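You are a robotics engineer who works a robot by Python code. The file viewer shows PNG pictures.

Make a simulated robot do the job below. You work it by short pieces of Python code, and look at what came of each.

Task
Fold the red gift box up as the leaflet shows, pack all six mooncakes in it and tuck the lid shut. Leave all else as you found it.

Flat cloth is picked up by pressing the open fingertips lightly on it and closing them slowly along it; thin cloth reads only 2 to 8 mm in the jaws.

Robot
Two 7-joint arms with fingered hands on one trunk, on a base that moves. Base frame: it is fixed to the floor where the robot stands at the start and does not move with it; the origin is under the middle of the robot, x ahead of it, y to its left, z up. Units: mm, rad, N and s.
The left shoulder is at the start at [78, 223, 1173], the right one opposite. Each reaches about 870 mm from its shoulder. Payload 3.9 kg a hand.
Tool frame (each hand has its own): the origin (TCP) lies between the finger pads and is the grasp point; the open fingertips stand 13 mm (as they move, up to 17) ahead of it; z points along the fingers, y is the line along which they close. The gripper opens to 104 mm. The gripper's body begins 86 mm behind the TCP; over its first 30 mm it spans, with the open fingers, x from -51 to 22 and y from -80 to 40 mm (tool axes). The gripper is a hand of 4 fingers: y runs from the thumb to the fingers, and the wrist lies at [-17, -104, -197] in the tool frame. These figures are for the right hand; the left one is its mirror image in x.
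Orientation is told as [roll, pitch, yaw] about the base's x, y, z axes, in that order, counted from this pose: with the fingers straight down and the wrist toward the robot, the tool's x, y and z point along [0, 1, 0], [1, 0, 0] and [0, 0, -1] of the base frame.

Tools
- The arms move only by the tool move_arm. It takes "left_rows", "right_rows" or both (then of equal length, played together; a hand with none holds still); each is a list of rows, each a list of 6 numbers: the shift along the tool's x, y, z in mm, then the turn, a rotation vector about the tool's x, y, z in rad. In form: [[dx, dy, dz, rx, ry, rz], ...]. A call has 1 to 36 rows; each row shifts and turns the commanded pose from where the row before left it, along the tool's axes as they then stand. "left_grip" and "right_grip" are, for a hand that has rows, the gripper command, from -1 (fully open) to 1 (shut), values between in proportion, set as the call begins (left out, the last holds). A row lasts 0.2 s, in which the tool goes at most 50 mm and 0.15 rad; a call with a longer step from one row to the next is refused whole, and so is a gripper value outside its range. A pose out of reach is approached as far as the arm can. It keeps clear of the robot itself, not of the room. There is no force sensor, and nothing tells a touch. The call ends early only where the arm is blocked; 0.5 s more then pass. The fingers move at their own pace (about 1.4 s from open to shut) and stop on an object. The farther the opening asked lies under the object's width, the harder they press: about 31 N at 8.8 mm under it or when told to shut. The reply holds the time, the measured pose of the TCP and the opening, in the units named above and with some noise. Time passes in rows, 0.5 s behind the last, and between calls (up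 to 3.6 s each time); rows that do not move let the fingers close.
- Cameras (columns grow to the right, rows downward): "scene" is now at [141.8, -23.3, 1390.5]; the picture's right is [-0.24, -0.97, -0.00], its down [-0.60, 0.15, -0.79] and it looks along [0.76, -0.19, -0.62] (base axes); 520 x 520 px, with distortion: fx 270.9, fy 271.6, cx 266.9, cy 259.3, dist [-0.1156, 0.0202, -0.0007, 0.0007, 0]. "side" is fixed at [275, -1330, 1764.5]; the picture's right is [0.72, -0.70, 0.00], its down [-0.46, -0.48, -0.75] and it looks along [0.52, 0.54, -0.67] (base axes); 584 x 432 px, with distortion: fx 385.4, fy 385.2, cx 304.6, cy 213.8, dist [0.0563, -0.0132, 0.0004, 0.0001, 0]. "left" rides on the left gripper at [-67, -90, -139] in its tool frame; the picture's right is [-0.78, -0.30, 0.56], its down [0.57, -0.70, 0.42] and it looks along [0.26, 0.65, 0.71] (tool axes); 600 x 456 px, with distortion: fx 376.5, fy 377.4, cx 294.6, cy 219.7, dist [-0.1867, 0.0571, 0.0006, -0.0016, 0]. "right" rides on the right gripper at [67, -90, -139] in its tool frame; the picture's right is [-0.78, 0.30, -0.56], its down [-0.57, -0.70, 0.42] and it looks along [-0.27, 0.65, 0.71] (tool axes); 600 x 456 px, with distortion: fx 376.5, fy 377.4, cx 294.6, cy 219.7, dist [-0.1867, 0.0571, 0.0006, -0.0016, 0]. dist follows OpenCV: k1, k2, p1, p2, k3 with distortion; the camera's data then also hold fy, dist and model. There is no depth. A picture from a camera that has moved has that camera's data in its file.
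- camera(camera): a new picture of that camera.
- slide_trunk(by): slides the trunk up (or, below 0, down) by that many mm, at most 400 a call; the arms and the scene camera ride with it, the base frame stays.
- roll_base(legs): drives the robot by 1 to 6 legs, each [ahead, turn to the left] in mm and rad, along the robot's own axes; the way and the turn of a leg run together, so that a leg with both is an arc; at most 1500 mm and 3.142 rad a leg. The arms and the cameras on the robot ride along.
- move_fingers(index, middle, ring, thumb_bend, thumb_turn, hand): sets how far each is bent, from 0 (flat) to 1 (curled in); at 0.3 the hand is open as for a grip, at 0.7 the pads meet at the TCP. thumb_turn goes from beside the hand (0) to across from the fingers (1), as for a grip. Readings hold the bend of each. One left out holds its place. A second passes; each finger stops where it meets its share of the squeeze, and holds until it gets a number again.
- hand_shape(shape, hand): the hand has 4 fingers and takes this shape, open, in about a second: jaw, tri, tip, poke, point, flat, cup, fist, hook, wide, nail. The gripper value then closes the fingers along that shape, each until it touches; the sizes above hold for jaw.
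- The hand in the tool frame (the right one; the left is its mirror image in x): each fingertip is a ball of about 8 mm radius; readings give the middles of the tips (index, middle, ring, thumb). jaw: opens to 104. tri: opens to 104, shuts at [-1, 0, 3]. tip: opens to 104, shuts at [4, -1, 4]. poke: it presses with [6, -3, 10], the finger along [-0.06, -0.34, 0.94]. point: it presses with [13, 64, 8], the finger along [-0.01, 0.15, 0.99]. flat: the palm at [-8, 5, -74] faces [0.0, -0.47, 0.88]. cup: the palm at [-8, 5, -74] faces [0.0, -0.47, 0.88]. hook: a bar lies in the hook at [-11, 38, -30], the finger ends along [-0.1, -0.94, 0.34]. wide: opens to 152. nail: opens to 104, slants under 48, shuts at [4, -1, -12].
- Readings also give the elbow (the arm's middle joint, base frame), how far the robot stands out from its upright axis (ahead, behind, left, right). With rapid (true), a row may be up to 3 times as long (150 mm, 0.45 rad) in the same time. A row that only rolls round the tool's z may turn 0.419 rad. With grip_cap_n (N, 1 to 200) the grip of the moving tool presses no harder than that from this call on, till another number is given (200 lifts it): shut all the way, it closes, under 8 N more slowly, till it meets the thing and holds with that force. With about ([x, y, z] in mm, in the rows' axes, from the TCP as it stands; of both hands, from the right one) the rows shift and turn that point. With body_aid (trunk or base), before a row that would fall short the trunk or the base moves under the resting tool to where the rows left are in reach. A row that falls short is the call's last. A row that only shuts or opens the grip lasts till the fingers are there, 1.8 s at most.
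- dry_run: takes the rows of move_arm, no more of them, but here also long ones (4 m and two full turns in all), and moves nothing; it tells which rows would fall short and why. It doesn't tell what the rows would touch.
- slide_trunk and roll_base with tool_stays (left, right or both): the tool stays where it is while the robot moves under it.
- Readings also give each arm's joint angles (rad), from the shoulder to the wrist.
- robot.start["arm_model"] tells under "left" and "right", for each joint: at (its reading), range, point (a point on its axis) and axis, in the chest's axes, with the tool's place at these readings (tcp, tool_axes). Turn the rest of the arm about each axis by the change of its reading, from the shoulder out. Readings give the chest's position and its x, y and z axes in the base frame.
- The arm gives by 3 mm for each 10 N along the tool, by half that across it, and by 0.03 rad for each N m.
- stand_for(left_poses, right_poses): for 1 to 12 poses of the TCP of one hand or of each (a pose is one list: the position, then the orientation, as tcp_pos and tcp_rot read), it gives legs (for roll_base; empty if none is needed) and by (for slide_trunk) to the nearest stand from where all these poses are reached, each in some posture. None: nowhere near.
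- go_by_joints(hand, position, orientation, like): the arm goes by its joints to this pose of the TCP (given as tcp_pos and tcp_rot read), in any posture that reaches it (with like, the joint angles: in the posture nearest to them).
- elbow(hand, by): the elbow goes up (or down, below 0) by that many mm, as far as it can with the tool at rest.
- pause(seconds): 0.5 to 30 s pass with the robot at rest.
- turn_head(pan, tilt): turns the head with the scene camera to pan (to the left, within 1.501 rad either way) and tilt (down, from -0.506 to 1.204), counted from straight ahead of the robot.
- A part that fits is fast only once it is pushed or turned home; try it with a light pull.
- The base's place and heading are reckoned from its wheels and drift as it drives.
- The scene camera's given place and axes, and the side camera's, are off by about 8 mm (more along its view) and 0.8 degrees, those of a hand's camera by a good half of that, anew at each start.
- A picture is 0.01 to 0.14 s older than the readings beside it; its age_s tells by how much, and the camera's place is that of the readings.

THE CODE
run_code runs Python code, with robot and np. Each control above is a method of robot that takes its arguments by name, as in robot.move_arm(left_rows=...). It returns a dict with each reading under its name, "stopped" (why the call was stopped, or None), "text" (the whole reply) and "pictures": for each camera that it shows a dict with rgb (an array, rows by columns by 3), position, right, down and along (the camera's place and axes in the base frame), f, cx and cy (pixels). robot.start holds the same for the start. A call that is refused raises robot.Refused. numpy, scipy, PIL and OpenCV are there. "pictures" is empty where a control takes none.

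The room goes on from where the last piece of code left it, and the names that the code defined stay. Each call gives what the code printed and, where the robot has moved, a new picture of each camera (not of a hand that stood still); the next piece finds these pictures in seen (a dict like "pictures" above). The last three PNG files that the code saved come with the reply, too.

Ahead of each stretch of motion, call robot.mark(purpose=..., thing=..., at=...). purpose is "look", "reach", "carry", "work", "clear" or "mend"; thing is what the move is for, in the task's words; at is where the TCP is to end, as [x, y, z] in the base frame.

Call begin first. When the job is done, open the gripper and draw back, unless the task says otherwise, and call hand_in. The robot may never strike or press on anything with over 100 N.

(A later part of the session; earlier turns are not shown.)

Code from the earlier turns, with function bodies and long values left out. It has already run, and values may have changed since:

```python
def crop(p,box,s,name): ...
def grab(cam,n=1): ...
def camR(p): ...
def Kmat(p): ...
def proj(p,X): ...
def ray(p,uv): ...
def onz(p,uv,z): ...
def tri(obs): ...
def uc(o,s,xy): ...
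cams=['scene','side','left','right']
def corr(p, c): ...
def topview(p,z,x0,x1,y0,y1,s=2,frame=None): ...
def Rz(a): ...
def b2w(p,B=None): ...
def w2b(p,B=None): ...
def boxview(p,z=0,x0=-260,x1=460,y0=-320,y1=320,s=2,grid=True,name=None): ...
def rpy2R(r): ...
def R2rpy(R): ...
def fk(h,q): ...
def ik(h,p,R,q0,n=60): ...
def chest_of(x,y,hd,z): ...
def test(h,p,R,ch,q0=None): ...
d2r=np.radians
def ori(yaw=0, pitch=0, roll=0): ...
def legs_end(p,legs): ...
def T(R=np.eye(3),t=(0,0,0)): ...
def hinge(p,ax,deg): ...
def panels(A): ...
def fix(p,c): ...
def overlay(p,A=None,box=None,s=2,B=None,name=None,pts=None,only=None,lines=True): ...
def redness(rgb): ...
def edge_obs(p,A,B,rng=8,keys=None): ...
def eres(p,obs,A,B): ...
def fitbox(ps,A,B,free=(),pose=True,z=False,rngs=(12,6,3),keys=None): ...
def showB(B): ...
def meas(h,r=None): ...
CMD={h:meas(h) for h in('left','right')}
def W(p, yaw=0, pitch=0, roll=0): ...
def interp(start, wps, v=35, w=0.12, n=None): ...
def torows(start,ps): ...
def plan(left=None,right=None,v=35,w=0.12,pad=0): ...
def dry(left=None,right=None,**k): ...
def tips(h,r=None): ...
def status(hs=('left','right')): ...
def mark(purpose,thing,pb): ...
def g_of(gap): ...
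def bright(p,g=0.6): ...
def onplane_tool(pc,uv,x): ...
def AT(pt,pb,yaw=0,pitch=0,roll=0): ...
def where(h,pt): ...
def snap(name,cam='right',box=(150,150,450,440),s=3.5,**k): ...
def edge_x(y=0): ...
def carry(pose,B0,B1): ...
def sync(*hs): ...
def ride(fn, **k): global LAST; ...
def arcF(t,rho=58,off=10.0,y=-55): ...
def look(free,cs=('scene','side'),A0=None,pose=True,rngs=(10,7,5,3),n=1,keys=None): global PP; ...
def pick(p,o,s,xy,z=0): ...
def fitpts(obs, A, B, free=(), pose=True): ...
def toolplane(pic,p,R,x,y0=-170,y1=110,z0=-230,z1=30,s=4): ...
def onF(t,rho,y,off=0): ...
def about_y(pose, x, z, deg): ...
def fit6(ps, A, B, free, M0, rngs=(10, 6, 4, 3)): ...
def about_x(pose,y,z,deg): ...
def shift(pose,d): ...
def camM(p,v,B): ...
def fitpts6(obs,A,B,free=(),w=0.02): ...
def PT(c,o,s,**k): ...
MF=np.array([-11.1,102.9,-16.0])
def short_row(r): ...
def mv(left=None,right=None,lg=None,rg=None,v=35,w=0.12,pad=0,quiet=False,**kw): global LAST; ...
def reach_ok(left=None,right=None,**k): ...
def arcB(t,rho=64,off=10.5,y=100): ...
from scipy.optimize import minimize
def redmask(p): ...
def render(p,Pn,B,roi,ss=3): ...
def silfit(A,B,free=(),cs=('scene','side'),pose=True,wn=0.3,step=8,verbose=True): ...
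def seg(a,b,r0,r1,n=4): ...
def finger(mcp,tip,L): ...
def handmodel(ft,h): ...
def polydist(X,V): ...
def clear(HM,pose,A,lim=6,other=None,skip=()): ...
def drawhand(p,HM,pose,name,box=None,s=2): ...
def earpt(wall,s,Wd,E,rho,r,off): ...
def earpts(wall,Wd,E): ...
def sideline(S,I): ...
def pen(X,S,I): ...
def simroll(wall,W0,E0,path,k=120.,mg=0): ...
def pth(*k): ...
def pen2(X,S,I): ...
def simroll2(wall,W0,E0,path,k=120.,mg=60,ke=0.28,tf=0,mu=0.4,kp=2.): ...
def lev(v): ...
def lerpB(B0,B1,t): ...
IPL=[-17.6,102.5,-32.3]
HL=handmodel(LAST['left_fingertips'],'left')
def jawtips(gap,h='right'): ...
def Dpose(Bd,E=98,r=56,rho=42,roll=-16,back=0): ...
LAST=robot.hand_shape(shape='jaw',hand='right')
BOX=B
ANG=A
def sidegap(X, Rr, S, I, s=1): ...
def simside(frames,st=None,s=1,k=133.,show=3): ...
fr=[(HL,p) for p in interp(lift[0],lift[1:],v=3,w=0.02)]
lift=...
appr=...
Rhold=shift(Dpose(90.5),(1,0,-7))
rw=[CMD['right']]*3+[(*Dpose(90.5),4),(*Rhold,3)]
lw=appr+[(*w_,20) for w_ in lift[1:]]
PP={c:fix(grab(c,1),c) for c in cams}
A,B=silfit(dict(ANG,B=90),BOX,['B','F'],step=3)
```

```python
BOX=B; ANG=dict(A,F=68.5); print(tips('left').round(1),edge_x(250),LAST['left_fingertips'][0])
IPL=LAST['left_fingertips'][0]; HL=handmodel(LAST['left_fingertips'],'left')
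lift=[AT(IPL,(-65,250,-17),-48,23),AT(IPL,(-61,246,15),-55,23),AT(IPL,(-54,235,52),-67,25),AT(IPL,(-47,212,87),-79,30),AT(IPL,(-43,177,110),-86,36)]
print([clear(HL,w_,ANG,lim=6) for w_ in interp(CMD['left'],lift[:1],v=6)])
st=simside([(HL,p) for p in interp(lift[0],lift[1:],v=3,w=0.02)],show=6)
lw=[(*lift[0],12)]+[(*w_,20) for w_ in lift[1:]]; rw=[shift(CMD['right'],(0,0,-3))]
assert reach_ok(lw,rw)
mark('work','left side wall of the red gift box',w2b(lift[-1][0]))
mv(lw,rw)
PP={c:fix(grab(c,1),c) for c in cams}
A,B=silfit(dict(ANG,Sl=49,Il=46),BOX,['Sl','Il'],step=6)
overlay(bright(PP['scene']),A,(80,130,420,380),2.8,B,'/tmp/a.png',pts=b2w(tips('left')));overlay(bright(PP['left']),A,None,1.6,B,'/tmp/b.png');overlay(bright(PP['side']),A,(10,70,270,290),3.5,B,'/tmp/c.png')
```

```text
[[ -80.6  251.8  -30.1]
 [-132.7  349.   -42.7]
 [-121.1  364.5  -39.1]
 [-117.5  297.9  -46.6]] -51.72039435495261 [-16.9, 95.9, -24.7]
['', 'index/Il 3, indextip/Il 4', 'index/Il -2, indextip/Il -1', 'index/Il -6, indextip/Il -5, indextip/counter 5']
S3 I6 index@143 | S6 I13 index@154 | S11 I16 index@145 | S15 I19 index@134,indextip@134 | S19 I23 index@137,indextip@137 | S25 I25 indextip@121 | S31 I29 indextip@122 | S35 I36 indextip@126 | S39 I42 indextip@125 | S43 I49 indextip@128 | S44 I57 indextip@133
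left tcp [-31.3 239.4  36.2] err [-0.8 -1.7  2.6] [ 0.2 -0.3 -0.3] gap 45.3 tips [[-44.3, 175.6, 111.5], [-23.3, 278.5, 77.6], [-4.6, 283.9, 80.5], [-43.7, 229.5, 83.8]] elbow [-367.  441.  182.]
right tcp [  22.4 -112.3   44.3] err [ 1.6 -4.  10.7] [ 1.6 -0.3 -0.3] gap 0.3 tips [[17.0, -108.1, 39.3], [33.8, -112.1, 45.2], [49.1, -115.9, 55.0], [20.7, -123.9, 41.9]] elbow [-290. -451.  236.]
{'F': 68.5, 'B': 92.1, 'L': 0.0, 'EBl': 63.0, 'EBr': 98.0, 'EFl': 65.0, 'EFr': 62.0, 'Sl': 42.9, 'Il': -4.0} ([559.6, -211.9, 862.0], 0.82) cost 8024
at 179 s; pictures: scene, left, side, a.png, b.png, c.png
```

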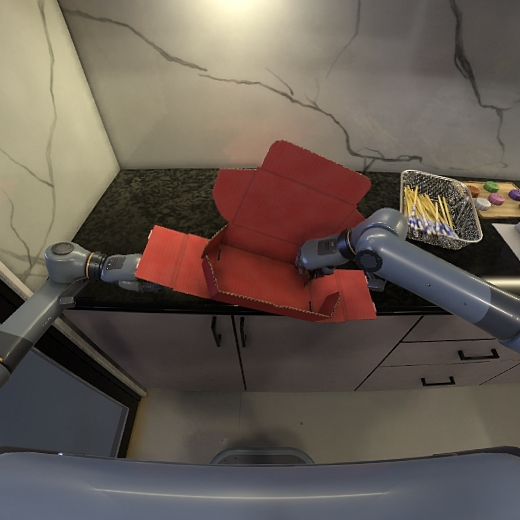

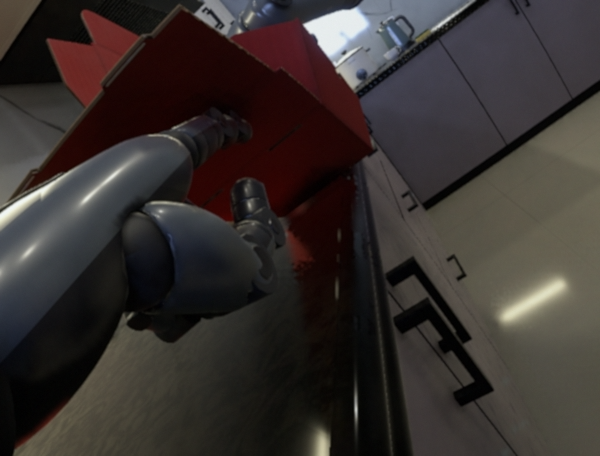

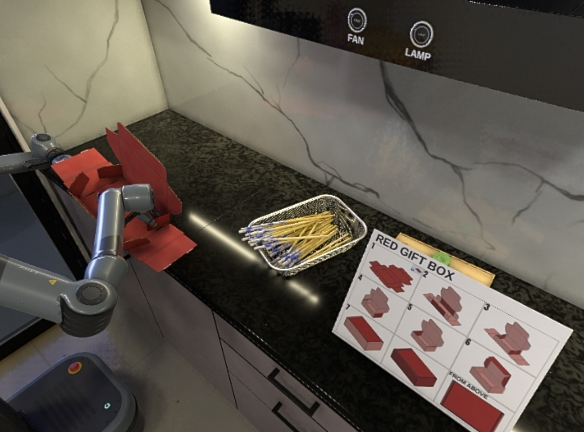

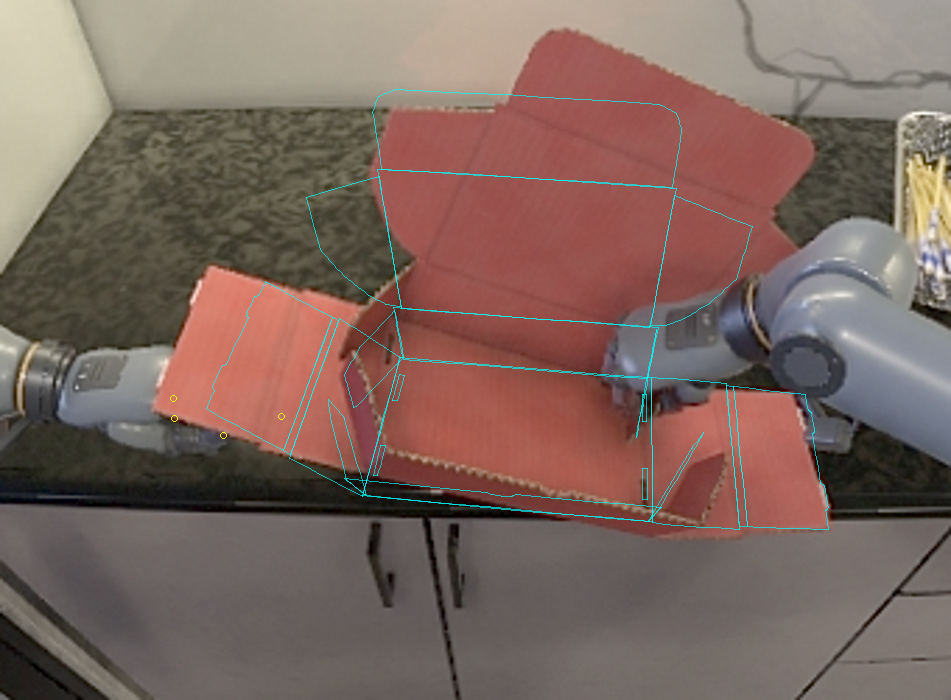

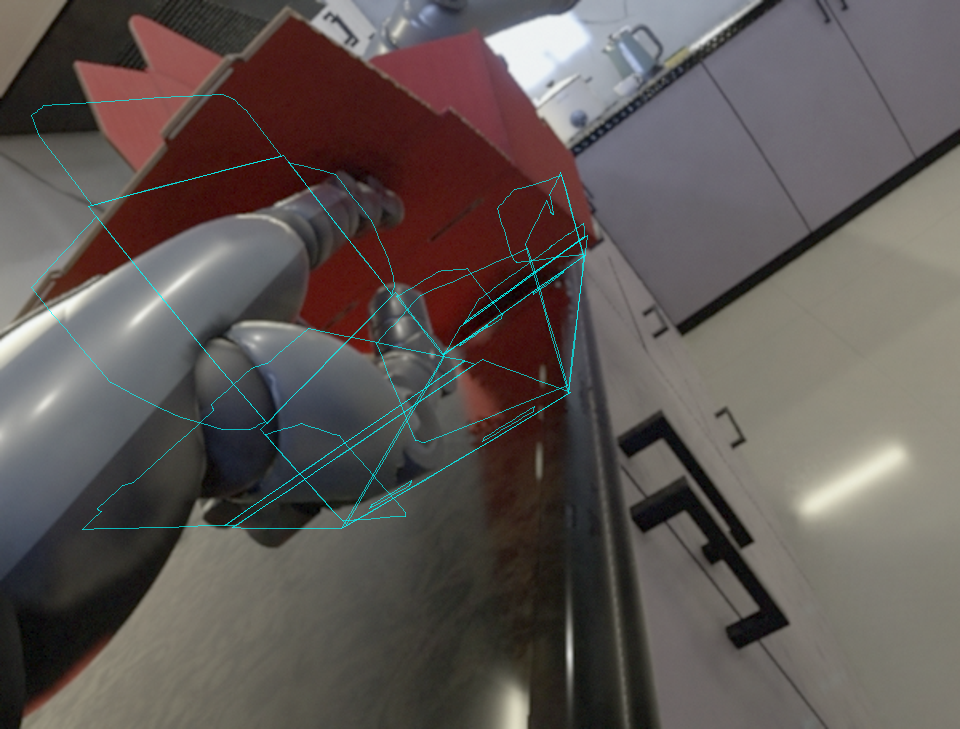

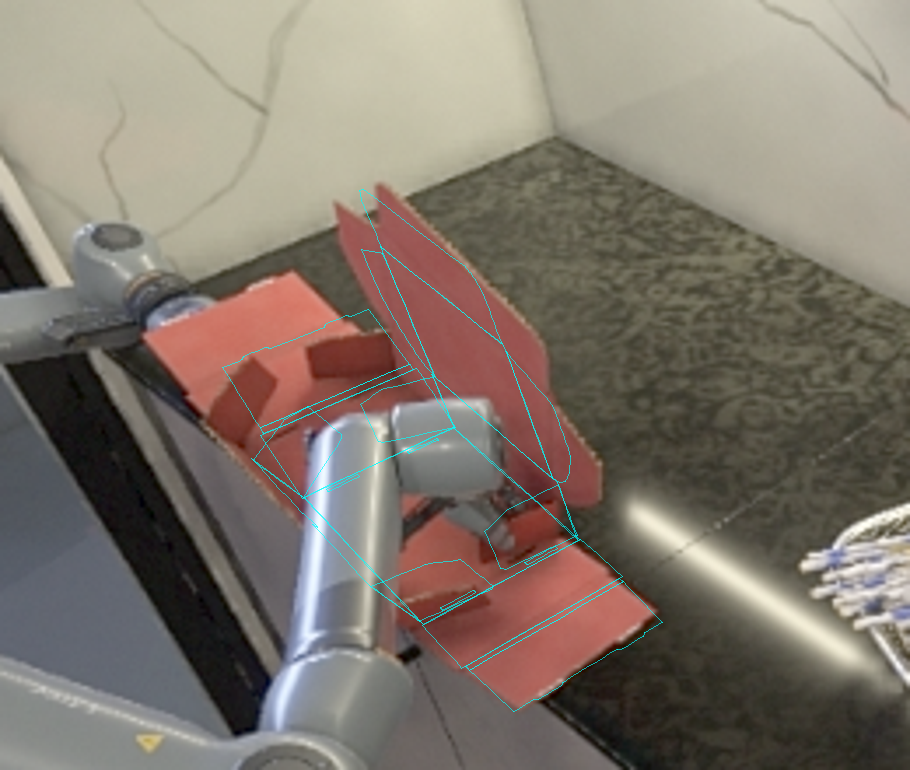

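```python
panels0=panels
def panels(A):
    t=A.get('TR',0)
    if not t: return panels0(A)
    s=1 if t>0 else -1; A2=dict(A)
    k='Sr' if t>0 else 'Sl'
    if A.get('flat',1) and A.get(k,0)<abs(t): A2[k]=abs(t)
    M=hinge((0,-124*s),(1,0,0),t); return {k:v@M[:3,:3].T+M[:3,3] for k,v in panels0(A2).items()}
A,B=silfit(dict(ANG,TR=20,Sl=4,Il=2,B=88),dict(c=BOX['c']+[12,0,0],th=BOX['th']-0.08),['TR','Sl','Il','B','F'],step=5)
A,B=silfit(A,B,['TR','Sl','Il','B','F'],step=3)
overlay(bright(PP['scene']),A,(80,130,420,380),2.8,B,'/tmp/a.png',pts=b2w(tips('left')));overlay(bright(PP['left']),A,None,1.6,B,'/tmp/b.png');overlay(bright(PP['right']),A,None,1.6,B,'/tmp/c.png')
print(w2b(b2w(tips('left')),B).round(),w2b(b2w(tips('right')),B).round())
```

```text
{'F': 55.3, 'B': 92.3, 'L': 0.0, 'EBl': 63.0, 'EBr': 98.0, 'EFl': 65.0, 'EFr': 62.0, 'TR': 23.3, 'Sl': 1.8, 'Il': 3.2} ([534.0, -207.0, 862.0], 7.03) cost 1972
{'F': 55.4, 'B': 92.3, 'L': 0.0, 'EBl': 63.0, 'EBr': 98.0, 'EFl': 65.0, 'EFr': 62.0, 'TR': 23.3, 'Sl': 1.8, 'Il': 3.3} ([534.0, -207.0, 862.0], 7.02) cost 1969
[[-40. 167. 112.]
 [-17. 270.  78.]
 [  2. 275.  80.]
 [-38. 221.  84.]] [[  14. -118.   39.]
 [  31. -122.   45.]
 [  46. -126.   55.]
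 [  17. -134.   42.]]
at 179 s; pictures: a.png, b.png, c.png
```

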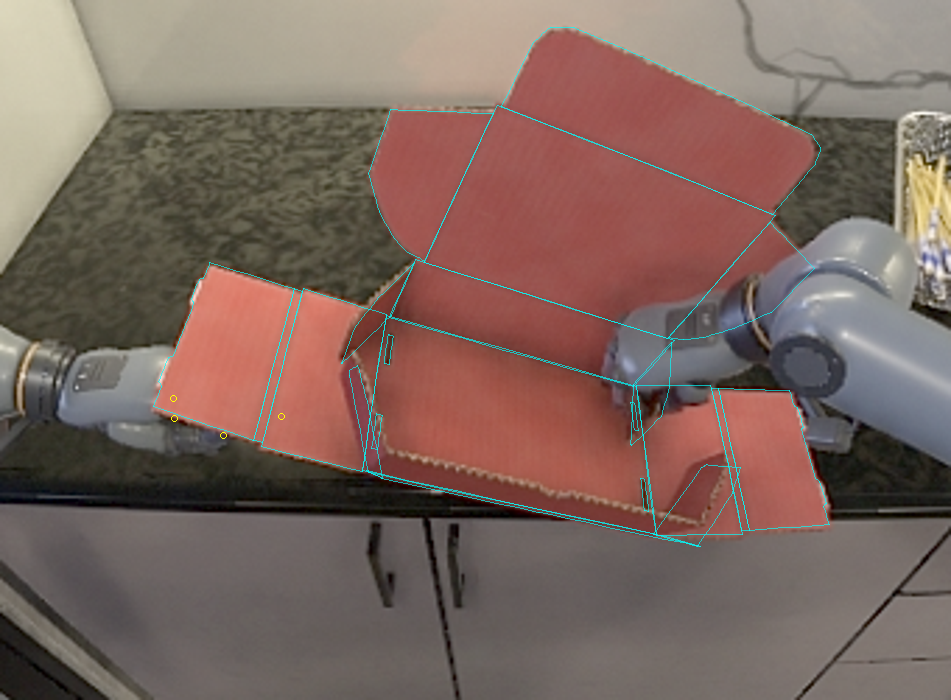

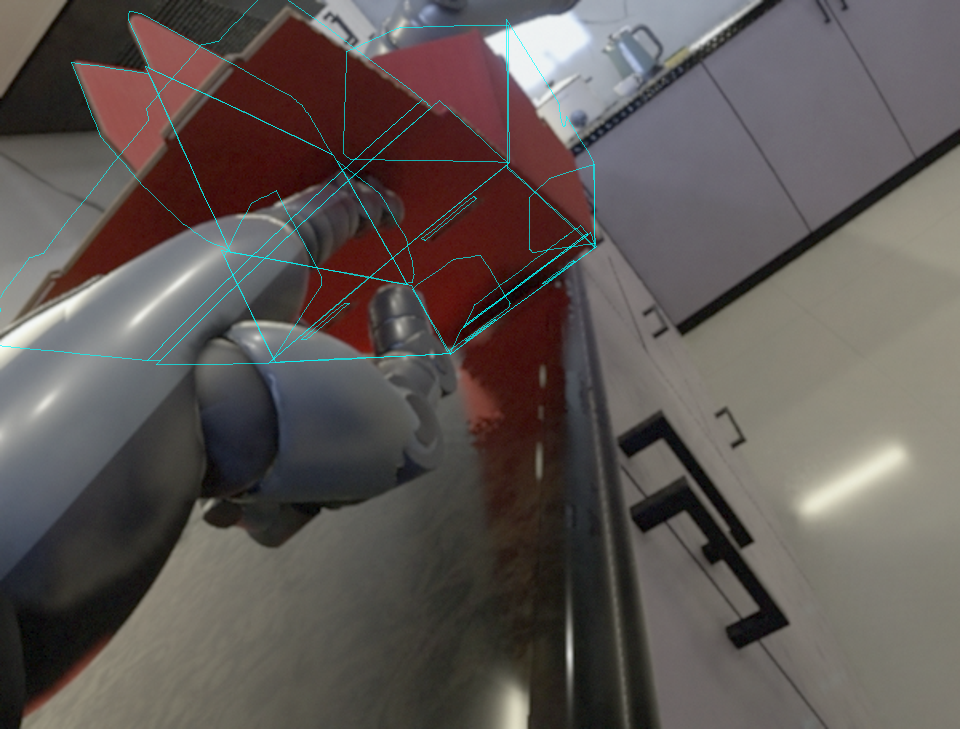

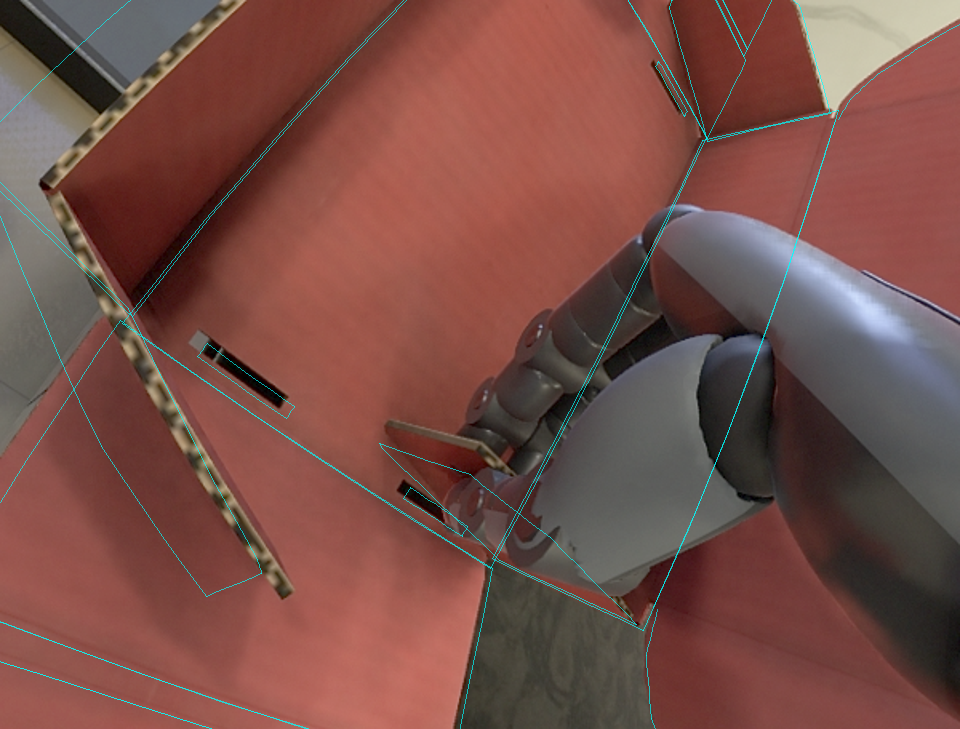

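```python
lw=[(*w_,22) for w_ in(lift[3],lift[2],AT(IPL,(-60,244,17),-55,23))]
rw=[(*Dpose(90),4)]
assert reach_ok(lw,rw)
mark('mend','red gift box (lower its floor again)',w2b(lw[-1][0]))
mv(lw,rw)
PP={c:fix(grab(c,1),c) for c in cams}
A,B=silfit(dict(ANG,TR=4,Sl=1,Il=1,B=90),BOX,['TR','Sl','B'],step=5)
overlay(bright(PP['scene']),A,(80,130,420,380),2.8,B,'/tmp/a.png',pts=b2w(tips('left')));overlay(bright(PP['left']),A,None,1.6,B,'/tmp/b.png');overlay(bright(PP['right']),A,None,1.6,B,'/tmp/c.png')
print(w2b(b2w(tips('left')),B).round(),w2b(b2w(tips('right')),B).round())
```

```text
left tcp [-90.9 315.9 -41.9] err [ 0.4 -2.2  1.3] [-0.2 -0.2  0.2] gap 48.0 tips [[-58.2, 240.6, 21.5], [-98.7, 345.4, 6.8], [-85.2, 359.3, 10.4], [-90.3, 292.8, 2.7]] elbow [-504.  454.  197.]
right tcp [  24.4 -115.6   44.8] err [ 1.1 -2.9  0.7] [ 0.2  0.1 -0.2] gap 0.0 tips [[19.1, -111.3, 39.8], [36.0, -114.3, 45.3], [52.9, -117.8, 54.0], [24.0, -125.2, 43.2]] elbow [-289. -450.  234.]
{'F': 68.5, 'B': 90.7, 'L': 0.0, 'EBl': 63.0, 'EBr': 98.0, 'EFl': 65.0, 'EFr': 62.0, 'TR': 0.4, 'Sl': 3.7, 'Il': 1.0} ([553.1, -215.1, 862.0], -0.29) cost 1759
[[-101.  232.   21.]
 [-152.  332.    7.]
 [-140.  348.   10.]
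 [-138.  281.    3.]] [[  12. -110.   40.]
 [  29. -111.   45.]
 [  46. -113.   54.]
 [  18. -123.   43.]]
at 181 s; pictures: scene, left, side, a.png, b.png, c.png
```

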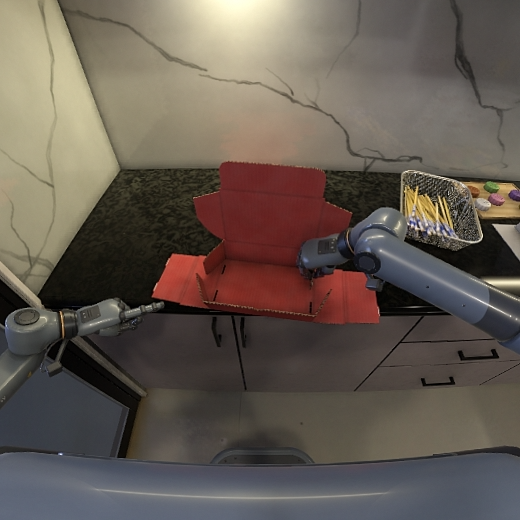

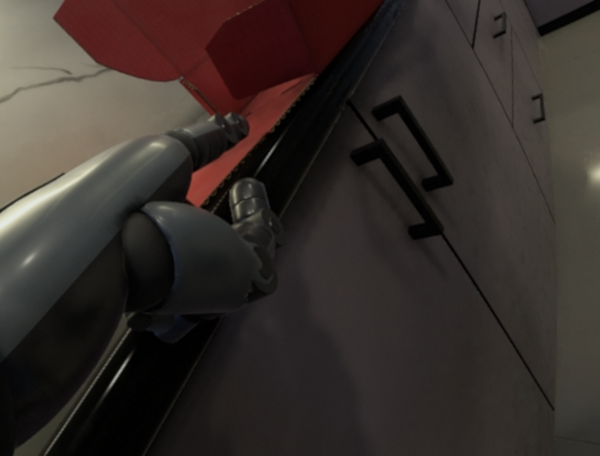

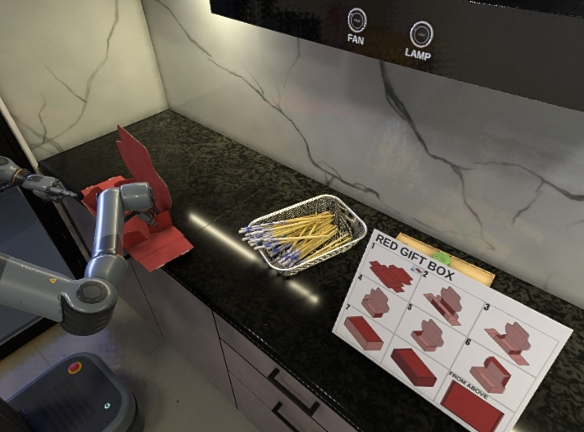

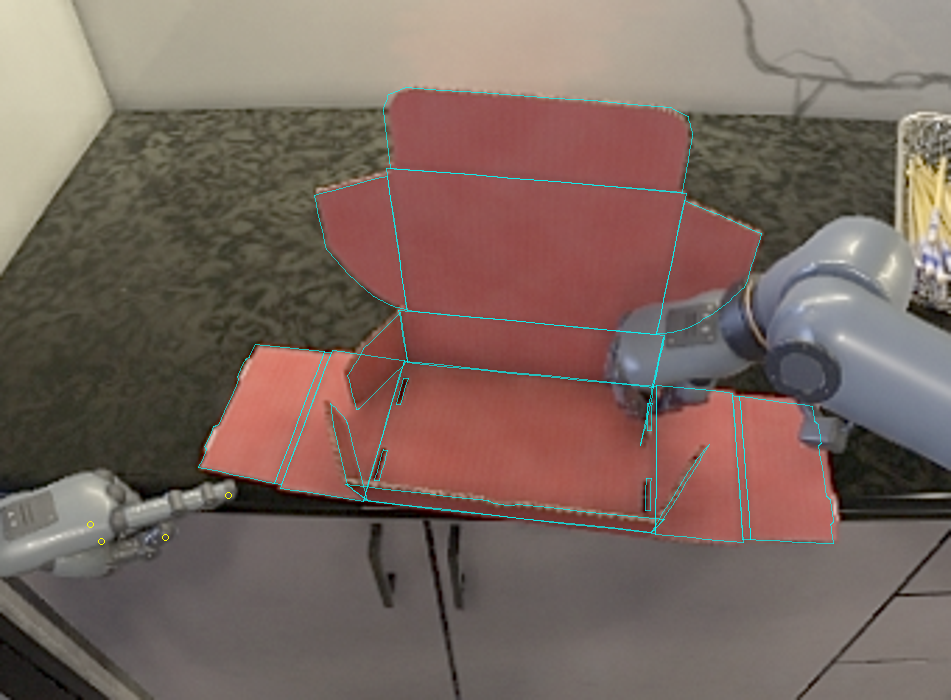

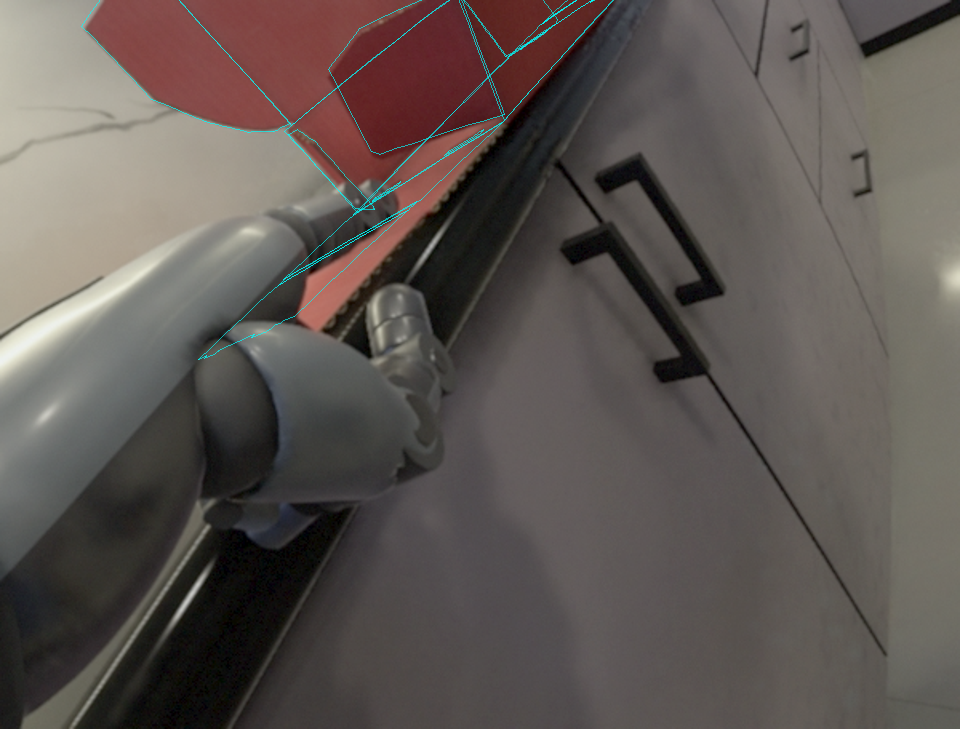

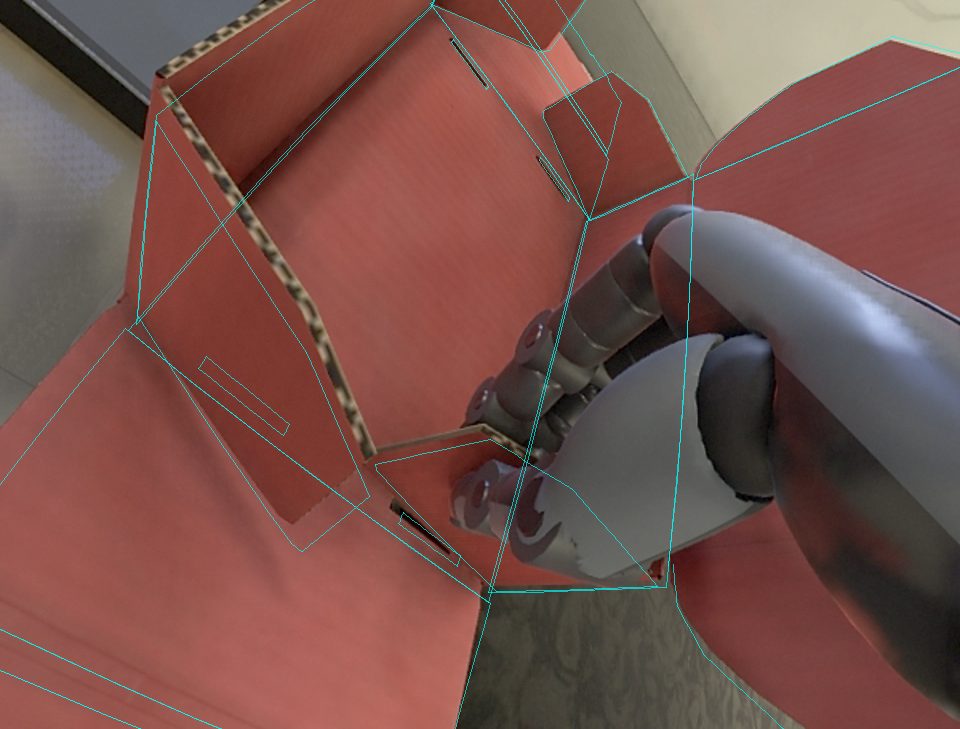

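```python
A,B=silfit(dict(A,TR=0,Sl=0,Il=0,Sr=5),B,['Sr','Sl','B'],step=3)
BOX=B; ANG=A; print(edge_x(-250),edge_x(0),edge_x(250))
flatL=np.array([[-17.9,97,-25],[11.2,104.6,-19.1],[38.6,97,-24],LAST['left_fingertips'][3]]); HL3=handmodel(flatL,'left'); MFL=[11.2,104.6,-19.1]
for p,ya,pi in(((0,-28),-86,-3),((0,-28),-86,-7),((-6,-28),-90,-5)):
    P=AT(MFL,(p[0],p[1],9.5),ya,pi); print(p,ya,pi,clear(HL3,P,dict(ANG,B=80),lim=14,skip=('floor',)))
HL=handmodel(LAST['left_fingertips'],'left')
hov=AT(MFL,(-4,-20,70),-87,-8)
lw=[AT(IPL,(-108,228,70),-58,16),AT(IPL,(-85,170,118),-68,4),AT(IPL,(-45,60,118),-80,-6),hov]
print([c for c in[clear(HL,w_,dict(ANG,B=85),lim=14,other=(handmodel(jawtips(3),'right'),meas('right'))) for w_ in interp(CMD['left'],lw)]])
```

```text
{'F': 68.5, 'B': 89.9, 'L': 0.0, 'EBl': 63.0, 'EBr': 98.0, 'EFl': 65.0, 'EFr': 62.0, 'TR': 0.0, 'Sl': 4.2, 'Il': 0.0, 'Sr': 6.5} ([551.7, -214.3, 862.0], -1.19) cost 1584
-34.281071716172825 -66.70748964441674 -99.13390757266066
(0, -28) -86 -3 middletip/counter 3, ringtip/counter 8, indextip/counter 9
(0, -28) -86 -7 middletip/counter 3, ringtip/counter 9, indextip/counter 10
(-6, -28) -90 -5 middletip/counter 3, ringtip/counter 9, indextip/counter 10
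['', '', '', '', '', '', '', '', '', '', '', '']
at 181 s; pictures: none, as the robot has not moved
```

```python
Lh=AT(MFL,(-5,-26,-13),-88,-7)
assert reach_ok(lw+[Lh],None)
mark('reach','red gift box (hold its floor)',w2b(Lh[0]))
mv(lw,None,v=42,w=0.14,quiet=True)
LAST=robot.move_fingers(index=0.04,middle=0,ring=0.04,hand='left'); print(LAST['left_fingertips'])
R0p=CMD['right']
mv([AT(MFL,(-5,-26,36),-88,-7),(*Lh,13)],None,v=18)
print(LAST['left_fingertips'])
PP={c:fix(grab(c,1),c) for c in cams}
A,B=silfit(ANG,BOX,['Sr','B'],step=3)
```

```text
[[-16.1, 92.8, -19.8], [11.0, 4.6, -24.3], [30.1, -0.3, -29.7], [-12.8, 35.3, -33.3]]
left tcp [-18.4  76.6   0.1] err [ 1.5 -3.1 19.3] [-3.6 -1.9 -0.2] gap 43.1 tips [[-31.8, -17.7, 13.9], [-5.7, 15.4, 9.7], [19.0, 19.1, 9.8], [-30.9, 39.0, 30.8]] elbow [-301.  346.  219.]
[[-16.1, 92.8, -19.8], [11.0, 60.9, -12.9], [35.8, 58.1, -12.0], [-12.8, 35.3, -33.3]]
{'F': 68.5, 'B': 90.9, 'L': 0.0, 'EBl': 63.0, 'EBr': 98.0, 'EFl': 65.0, 'EFr': 62.0, 'TR': 0.0, 'Sl': 4.2, 'Il': 0.0, 'Sr': 6.6} ([553.2, -217.1, 862.0], -1.95) cost 2333
at 187 s; pictures: scene, left, side
```

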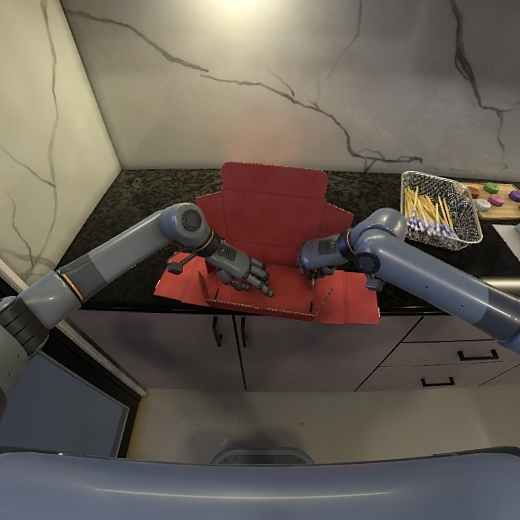

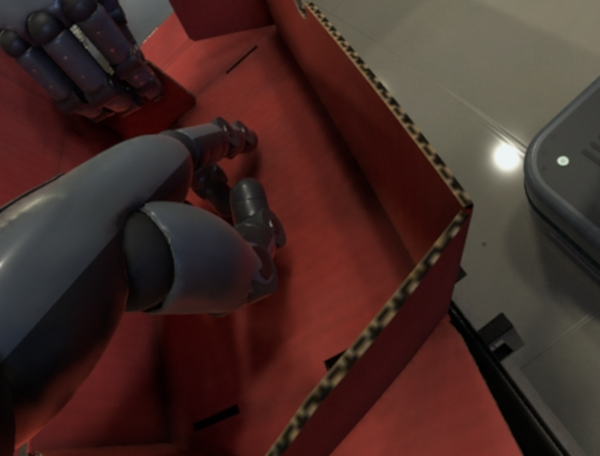

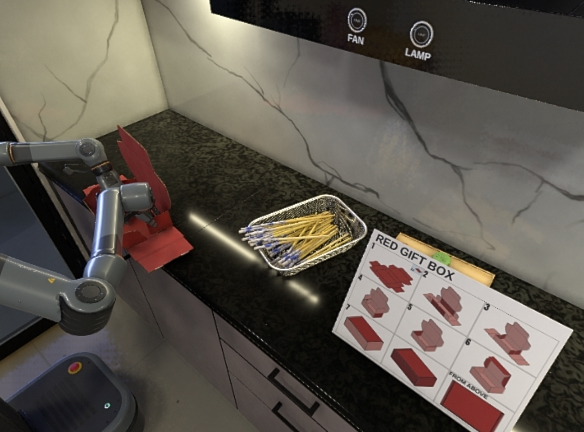

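```python
BOX=B; ANG=A
mark('mend','red gift box (hold its floor)',w2b(Lh[0]))
mv([(*AT(MFL,(-5,-24,42),-88,-7),28)],None,pad=3); print(LAST['left_fingertips'])
ok=LAST['left_fingertips'][1][1]>95
if ok:
    Lh=AT(MFL,(-5,-26,-12),-88,-7); mv([(*Lh,14)],None); print(LAST['left_fingertips'])
PP={c:fix(grab(c,1),c) for c in cams}
A,B=silfit(ANG,BOX,['Sr','B'],step=3)
```

```text
left tcp [-19.6  80.9  37.4] err [ 0.3 -0.8  1.6] [-0.2 -0.2  0. ] gap 43.1 tips [[-32.4, -14.1, 46.1], [-6.2, 0.1, 34.9], [19.0, 3.3, 39.4], [-31.1, 41.5, 66.3]] elbow [-292.  352.  237.]
[[-16.1, 92.8, -19.8], [10.5, 80.9, -7.0], [35.9, 78.1, -11.1], [-12.8, 35.3, -33.3]]
{'F': 68.5, 'B': 90.3, 'L': 0.0, 'EBl': 63.0, 'EBr': 98.0, 'EFl': 65.0, 'EFr': 62.0, 'TR': 0.0, 'Sl': 4.2, 'Il': 0.0, 'Sr': 6.9} ([555.4, -216.3, 862.0], -2.9) cost 2415
at 189 s; pictures: scene, left, side
```

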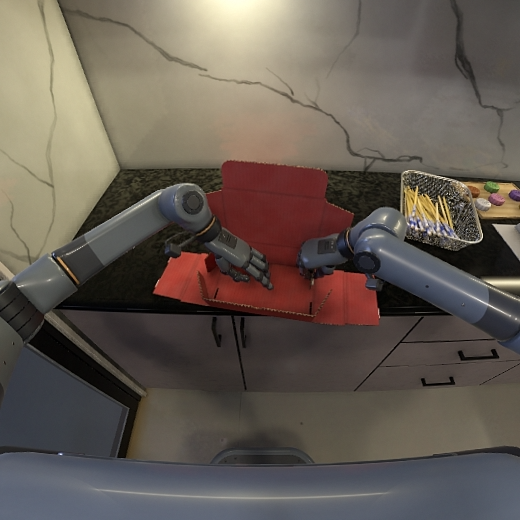

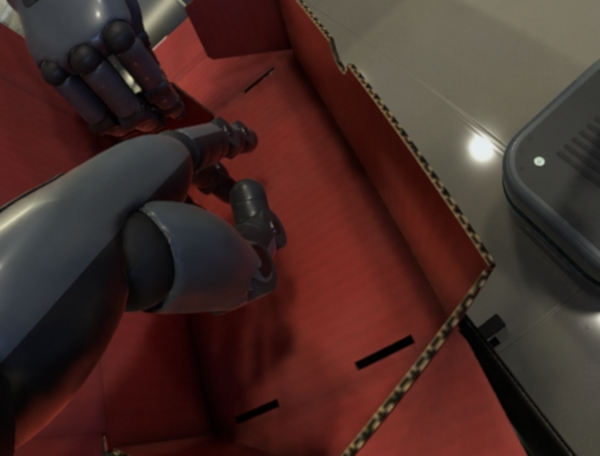

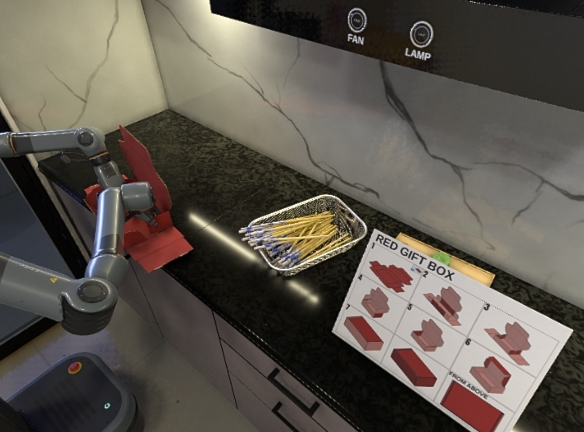

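```python
BOX=B; ANG=A
LAST=robot.move_fingers(index=0.02,middle=0,ring=0.02,hand='left'); print(LAST['left_fingertips'])
if LAST['left_fingertips'][1][1]>93:
    Lh=AT(MFL,(-5,-26,-12),-88,-7); mv([(*Lh,14)],None); print(LAST['left_fingertips'])
PP={c:fix(grab(c,1),c) for c in cams}
A,B=silfit(ANG,BOX,['Sr','B'],step=3)
```

```text
[[-16.8, 93.9, -20.7], [10.1, 101.7, -16.2], [38.8, 93.4, -20.9], [-13.1, 35.8, -36.6]]
left tcp [-17.6  78.1  -9.2] err [ 2.3 -1.6  9. ] [-2.9 -0.7 -0.3] gap 53.8 tips [[-32.1, -19.1, 7.4], [-2.9, -31.9, 6.0], [24.2, -17.8, 8.0], [-29.2, 47.4, 23.9]] elbow [-305.  332.  214.]
[[-17.2, 95.3, -23.6], [11.6, 109.0, -22.8], [39.1, 95.7, -23.5], [-12.1, 27.9, -35.3]]
{'F': 68.5, 'B': 90.7, 'L': 0.0, 'EBl': 63.0, 'EBr': 98.0, 'EFl': 65.0, 'EFr': 62.0, 'TR': 0.0, 'Sl': 4.2, 'Il': 0.0, 'Sr': 6.4} ([555.0, -217.4, 862.0], -2.58) cost 2426
at 191 s; pictures: scene, left, side
```

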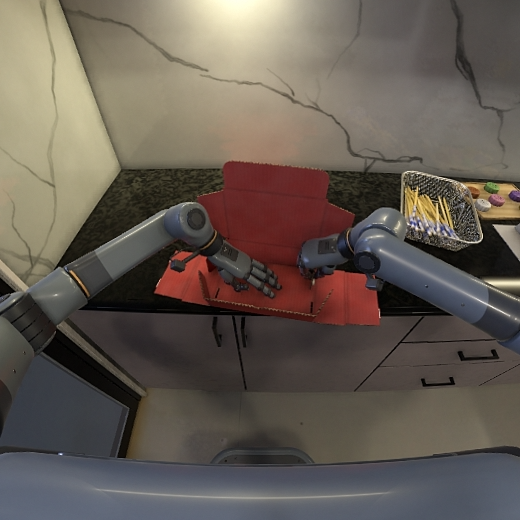

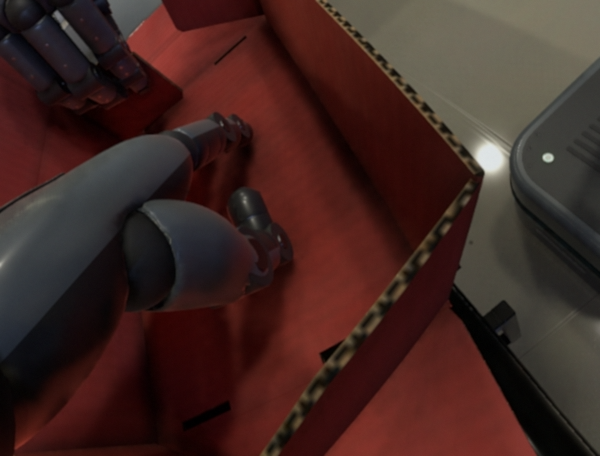

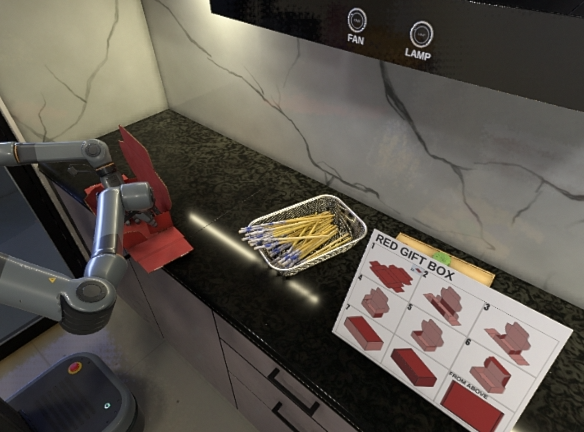

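```python
BOX=B; ANG=A; HL3=handmodel(LAST['left_fingertips'],'left'); print(edge_x(-250))
p0=CMD['right']; ease=[(*about_y(p0,79.5,-0.8,d),6) for d in(6,12,17)]
p1=ease[-1]; up=(p1[0]-70*p1[1][:,2],p1[1])
liftR=np.array([[17.9,95.7,-24.2],[-11.1,102.9,-16],[-38.6,96.7,-23.5],[0,-12,3]]); HRl=handmodel(liftR,'right')
out=[(*up,30),W((-10,-215,112),76,8,-4),AT(MF,(-100,-235,95),56,16)]
print([clear(handmodel(jawtips(50),'right'),w_,dict(ANG,B=72,EBr=76),lim=8,other=(HL3,meas('left'))) for w_ in interp(p1[:2],out)])
lift=[AT(MF,(-54,-245,-10),45,22),AT(MF,(-51,-243,22),54,22),AT(MF,(-42,-233,56),67,25),AT(MF,(-31,-210,89),79,30),AT(MF,(-23,-178,111),88,36)]
appr=[AT(MF,(-112,-262,20),46,22),AT(MF,(-102,-262,-14),45,22),(*lift[0],26)]
print([clear(HRl,w_,ANG,lim=10) for w_ in interp(out[-1],appr)],[clear(HRl,w_,ANG,lim=10,skip=('Sr','Rr','Ir')) for w_ in lift])
st=simside([(HRl,p) for p in interp(lift[0],lift[1:],v=3,w=0.02)],st=dict(S=6.5,I=0,Sm=13,Im=0),s=-1,show=6,k=250)
assert reach_ok(None,ease+out+appr+lift[1:])
mark('clear','back-right ear of the red gift box',w2b(out[-1][0]))
mv(None,ease,quiet=True); mv(None,[CMD['right']]*2+out,rg=g_of(56),v=42,w=0.14)
LAST=robot.move_fingers(index=0,middle=0,ring=0,thumb_bend=0.68,hand='right'); print(LAST['right_fingertips'])
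PP={c:fix(grab(c,1),c) for c in cams}
A,B=silfit(dict(ANG,B=70,EBr=74),BOX,['Sr','B'],step=3)
overlay(bright(PP['scene']),A,(110,130,450,380),2.8,B,'/tmp/a.png');overlay(bright(PP['left']),A,None,1.6,B,'/tmp/b.png');overlay(bright(PP['right']),A,None,1.6,B,'/tmp/c.png')
```

```text
-31.376176830396453
['thumbtip/EBr -4', '', '', '', '', '', '', '', '', '', '', '', '']
['', '', '', '', '', '', 'middle/Ir -4, ring/Ir 3, ringtip/Ir 3, middletip/Ir 3, ringtip/counter 4, index/Ir 4, indextip/Ir 4'] ['ringtip/counter 4', '', '', '', '']
S8 I5 middle@147 | S11 I12 middle@151 | S15 I14 index@127,indextip@120,indextip@127 | S20 I20 index@131,indextip@123,indextip@131 | S24 I23 index@137,indextip@122,indextip@129,indextip@137 | S29 I26 indextip@124 | S34 I31 middletip@123 | S38 I37 middletip@126 | S43 I43 middletip@127 | S45 I51 middletip@131 | S45 I53 middletip@132
right tcp [-164.  -306.7   53.6] err [-2.   0.4  2.3] [ 0.2 -0.4 -0.4] gap 54.1 tips [[-151.6, -270.8, 58.2], [-134.5, -282.8, 60.8], [-117.3, -297.9, 63.3], [-183.3, -334.3, 40.3]] elbow [-458. -548.  463.]
[[14.5, 83.4, -12.1], [-11.2, 92.1, -9.6], [-38.3, 87.7, -15.9], [4.2, -11.9, 2.9]]
{'F': 68.5, 'B': 68.8, 'L': 0.0, 'EBl': 63.0, 'EBr': 74.0, 'EFl': 65.0, 'EFr': 62.0, 'TR': 0.0, 'Sl': 4.2, 'Il': 0.0, 'Sr': 7.2} ([554.6, -219.7, 862.0], -2.62) cost 1555
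at 200 s; pictures: scene, right, side, a.png, b.png, c.png
```

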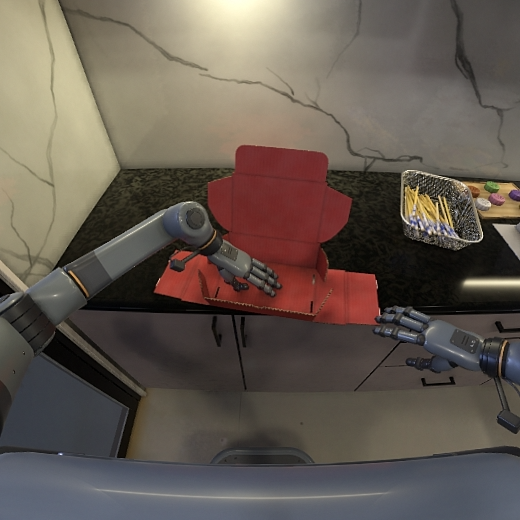

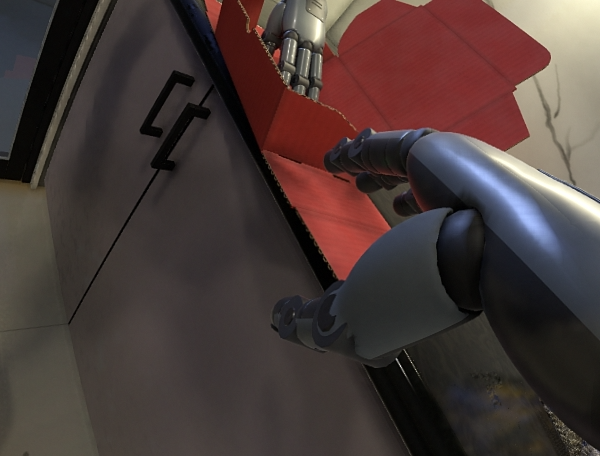

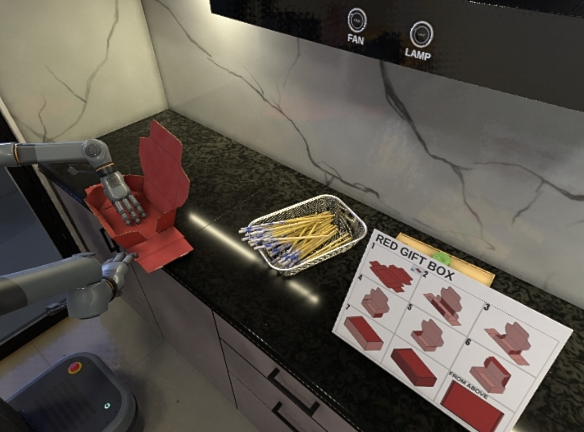

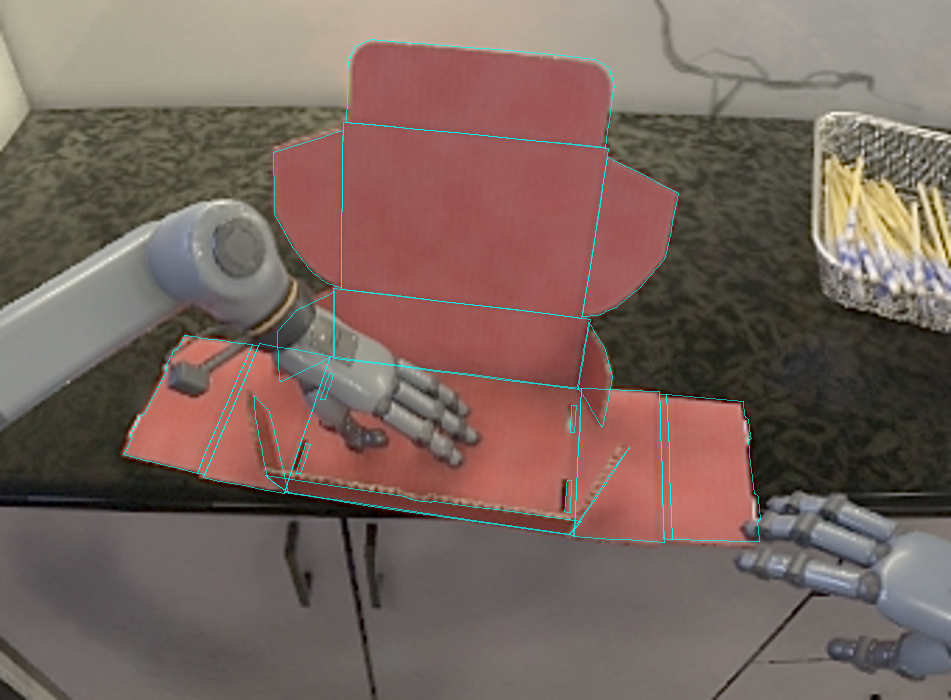

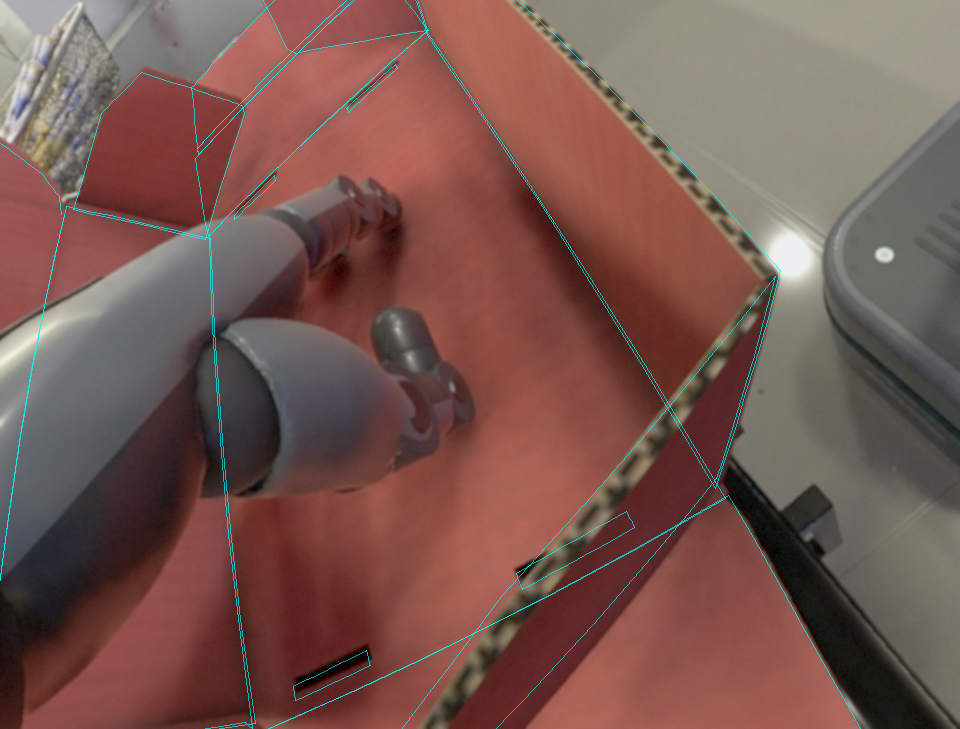

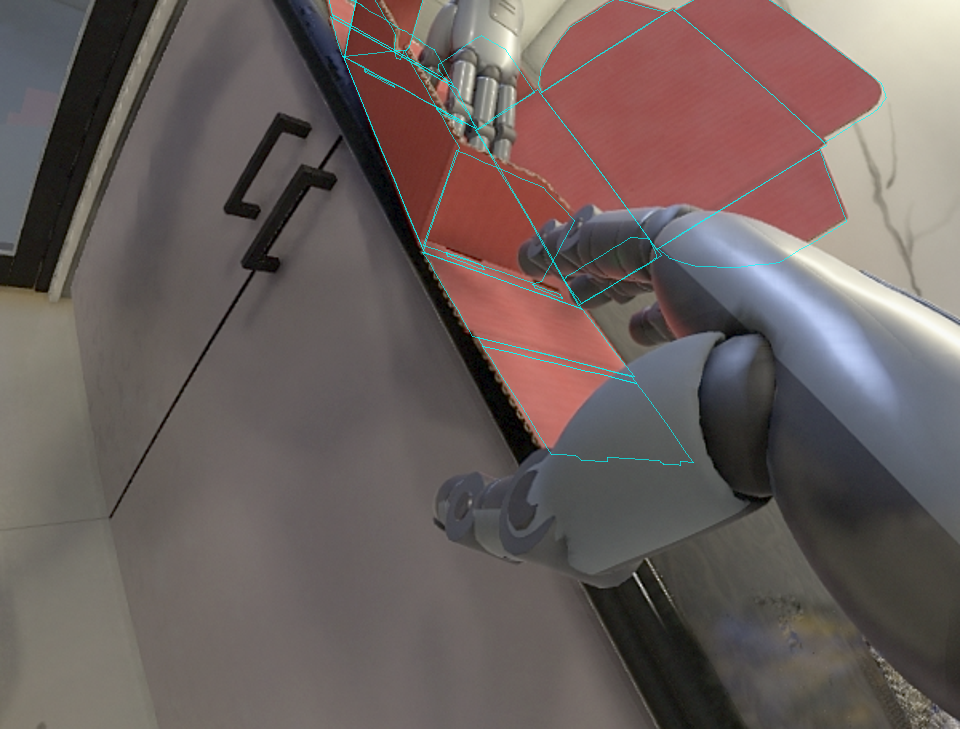

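```python
BOX=B; ANG=A
lift=[AT(MF,(-57,-243,-9),45,22),AT(MF,(-52,-241,22),54,22),AT(MF,(-42,-231,56),67,25),AT(MF,(-31,-208,89),79,30),AT(MF,(-23,-177,111),88,36)]
appr=[AT(MF,(-114,-262,24),46,22),AT(MF,(-104,-262,-16),45,22),(*lift[0],26)]
rw=appr+[(*w_,19) for w_ in lift[1:]]
assert reach_ok(None,rw)
mark('work','right side wall of the red gift box',w2b(lift[-1][0]))
mv(None,rw,v=40); status(['left']); print(LAST['right_fingertips'])
PP={c:fix(grab(c,1),c) for c in cams}
A,B=silfit(dict(ANG,Sr=45,Ir=40),BOX,['Sr','Ir','B'],step=7)
overlay(bright(PP['scene']),A,(110,130,450,380),2.8,B,'/tmp/a.png');overlay(bright(PP['side']),A,(10,70,270,290),3.5,B,'/tmp/b.png');overlay(bright(PP['right']),A,None,1.6,B,'/tmp/c.png')
```

```text
right hand would fall short: row 2, 3, 4, 5, 6, 7, 14, 15, 16, 17, 18 (row 2: joint 3, 5 at its end (1 is at the shoulder); short by 7.0 mm and 0.017 rad; another posture of the arm reaches the last pose; with body_aid the robot looks for a place from which the rows are in reach)
right fingertips at the last pose, as now bent (base frame): [[496.0, -408.0, 958.0], [523.0, -401.0, 961.0], [549.0, -411.0, 964.0], [501.0, -476.0, 890.0]]
Traceback (most recent call last):
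  File "code114", line 5, in <module>
    assert reach_ok(None,rw)
           ~~~~~~~~^^^^^^^^^
AssertionError
at 200 s; pictures: scene, side
```

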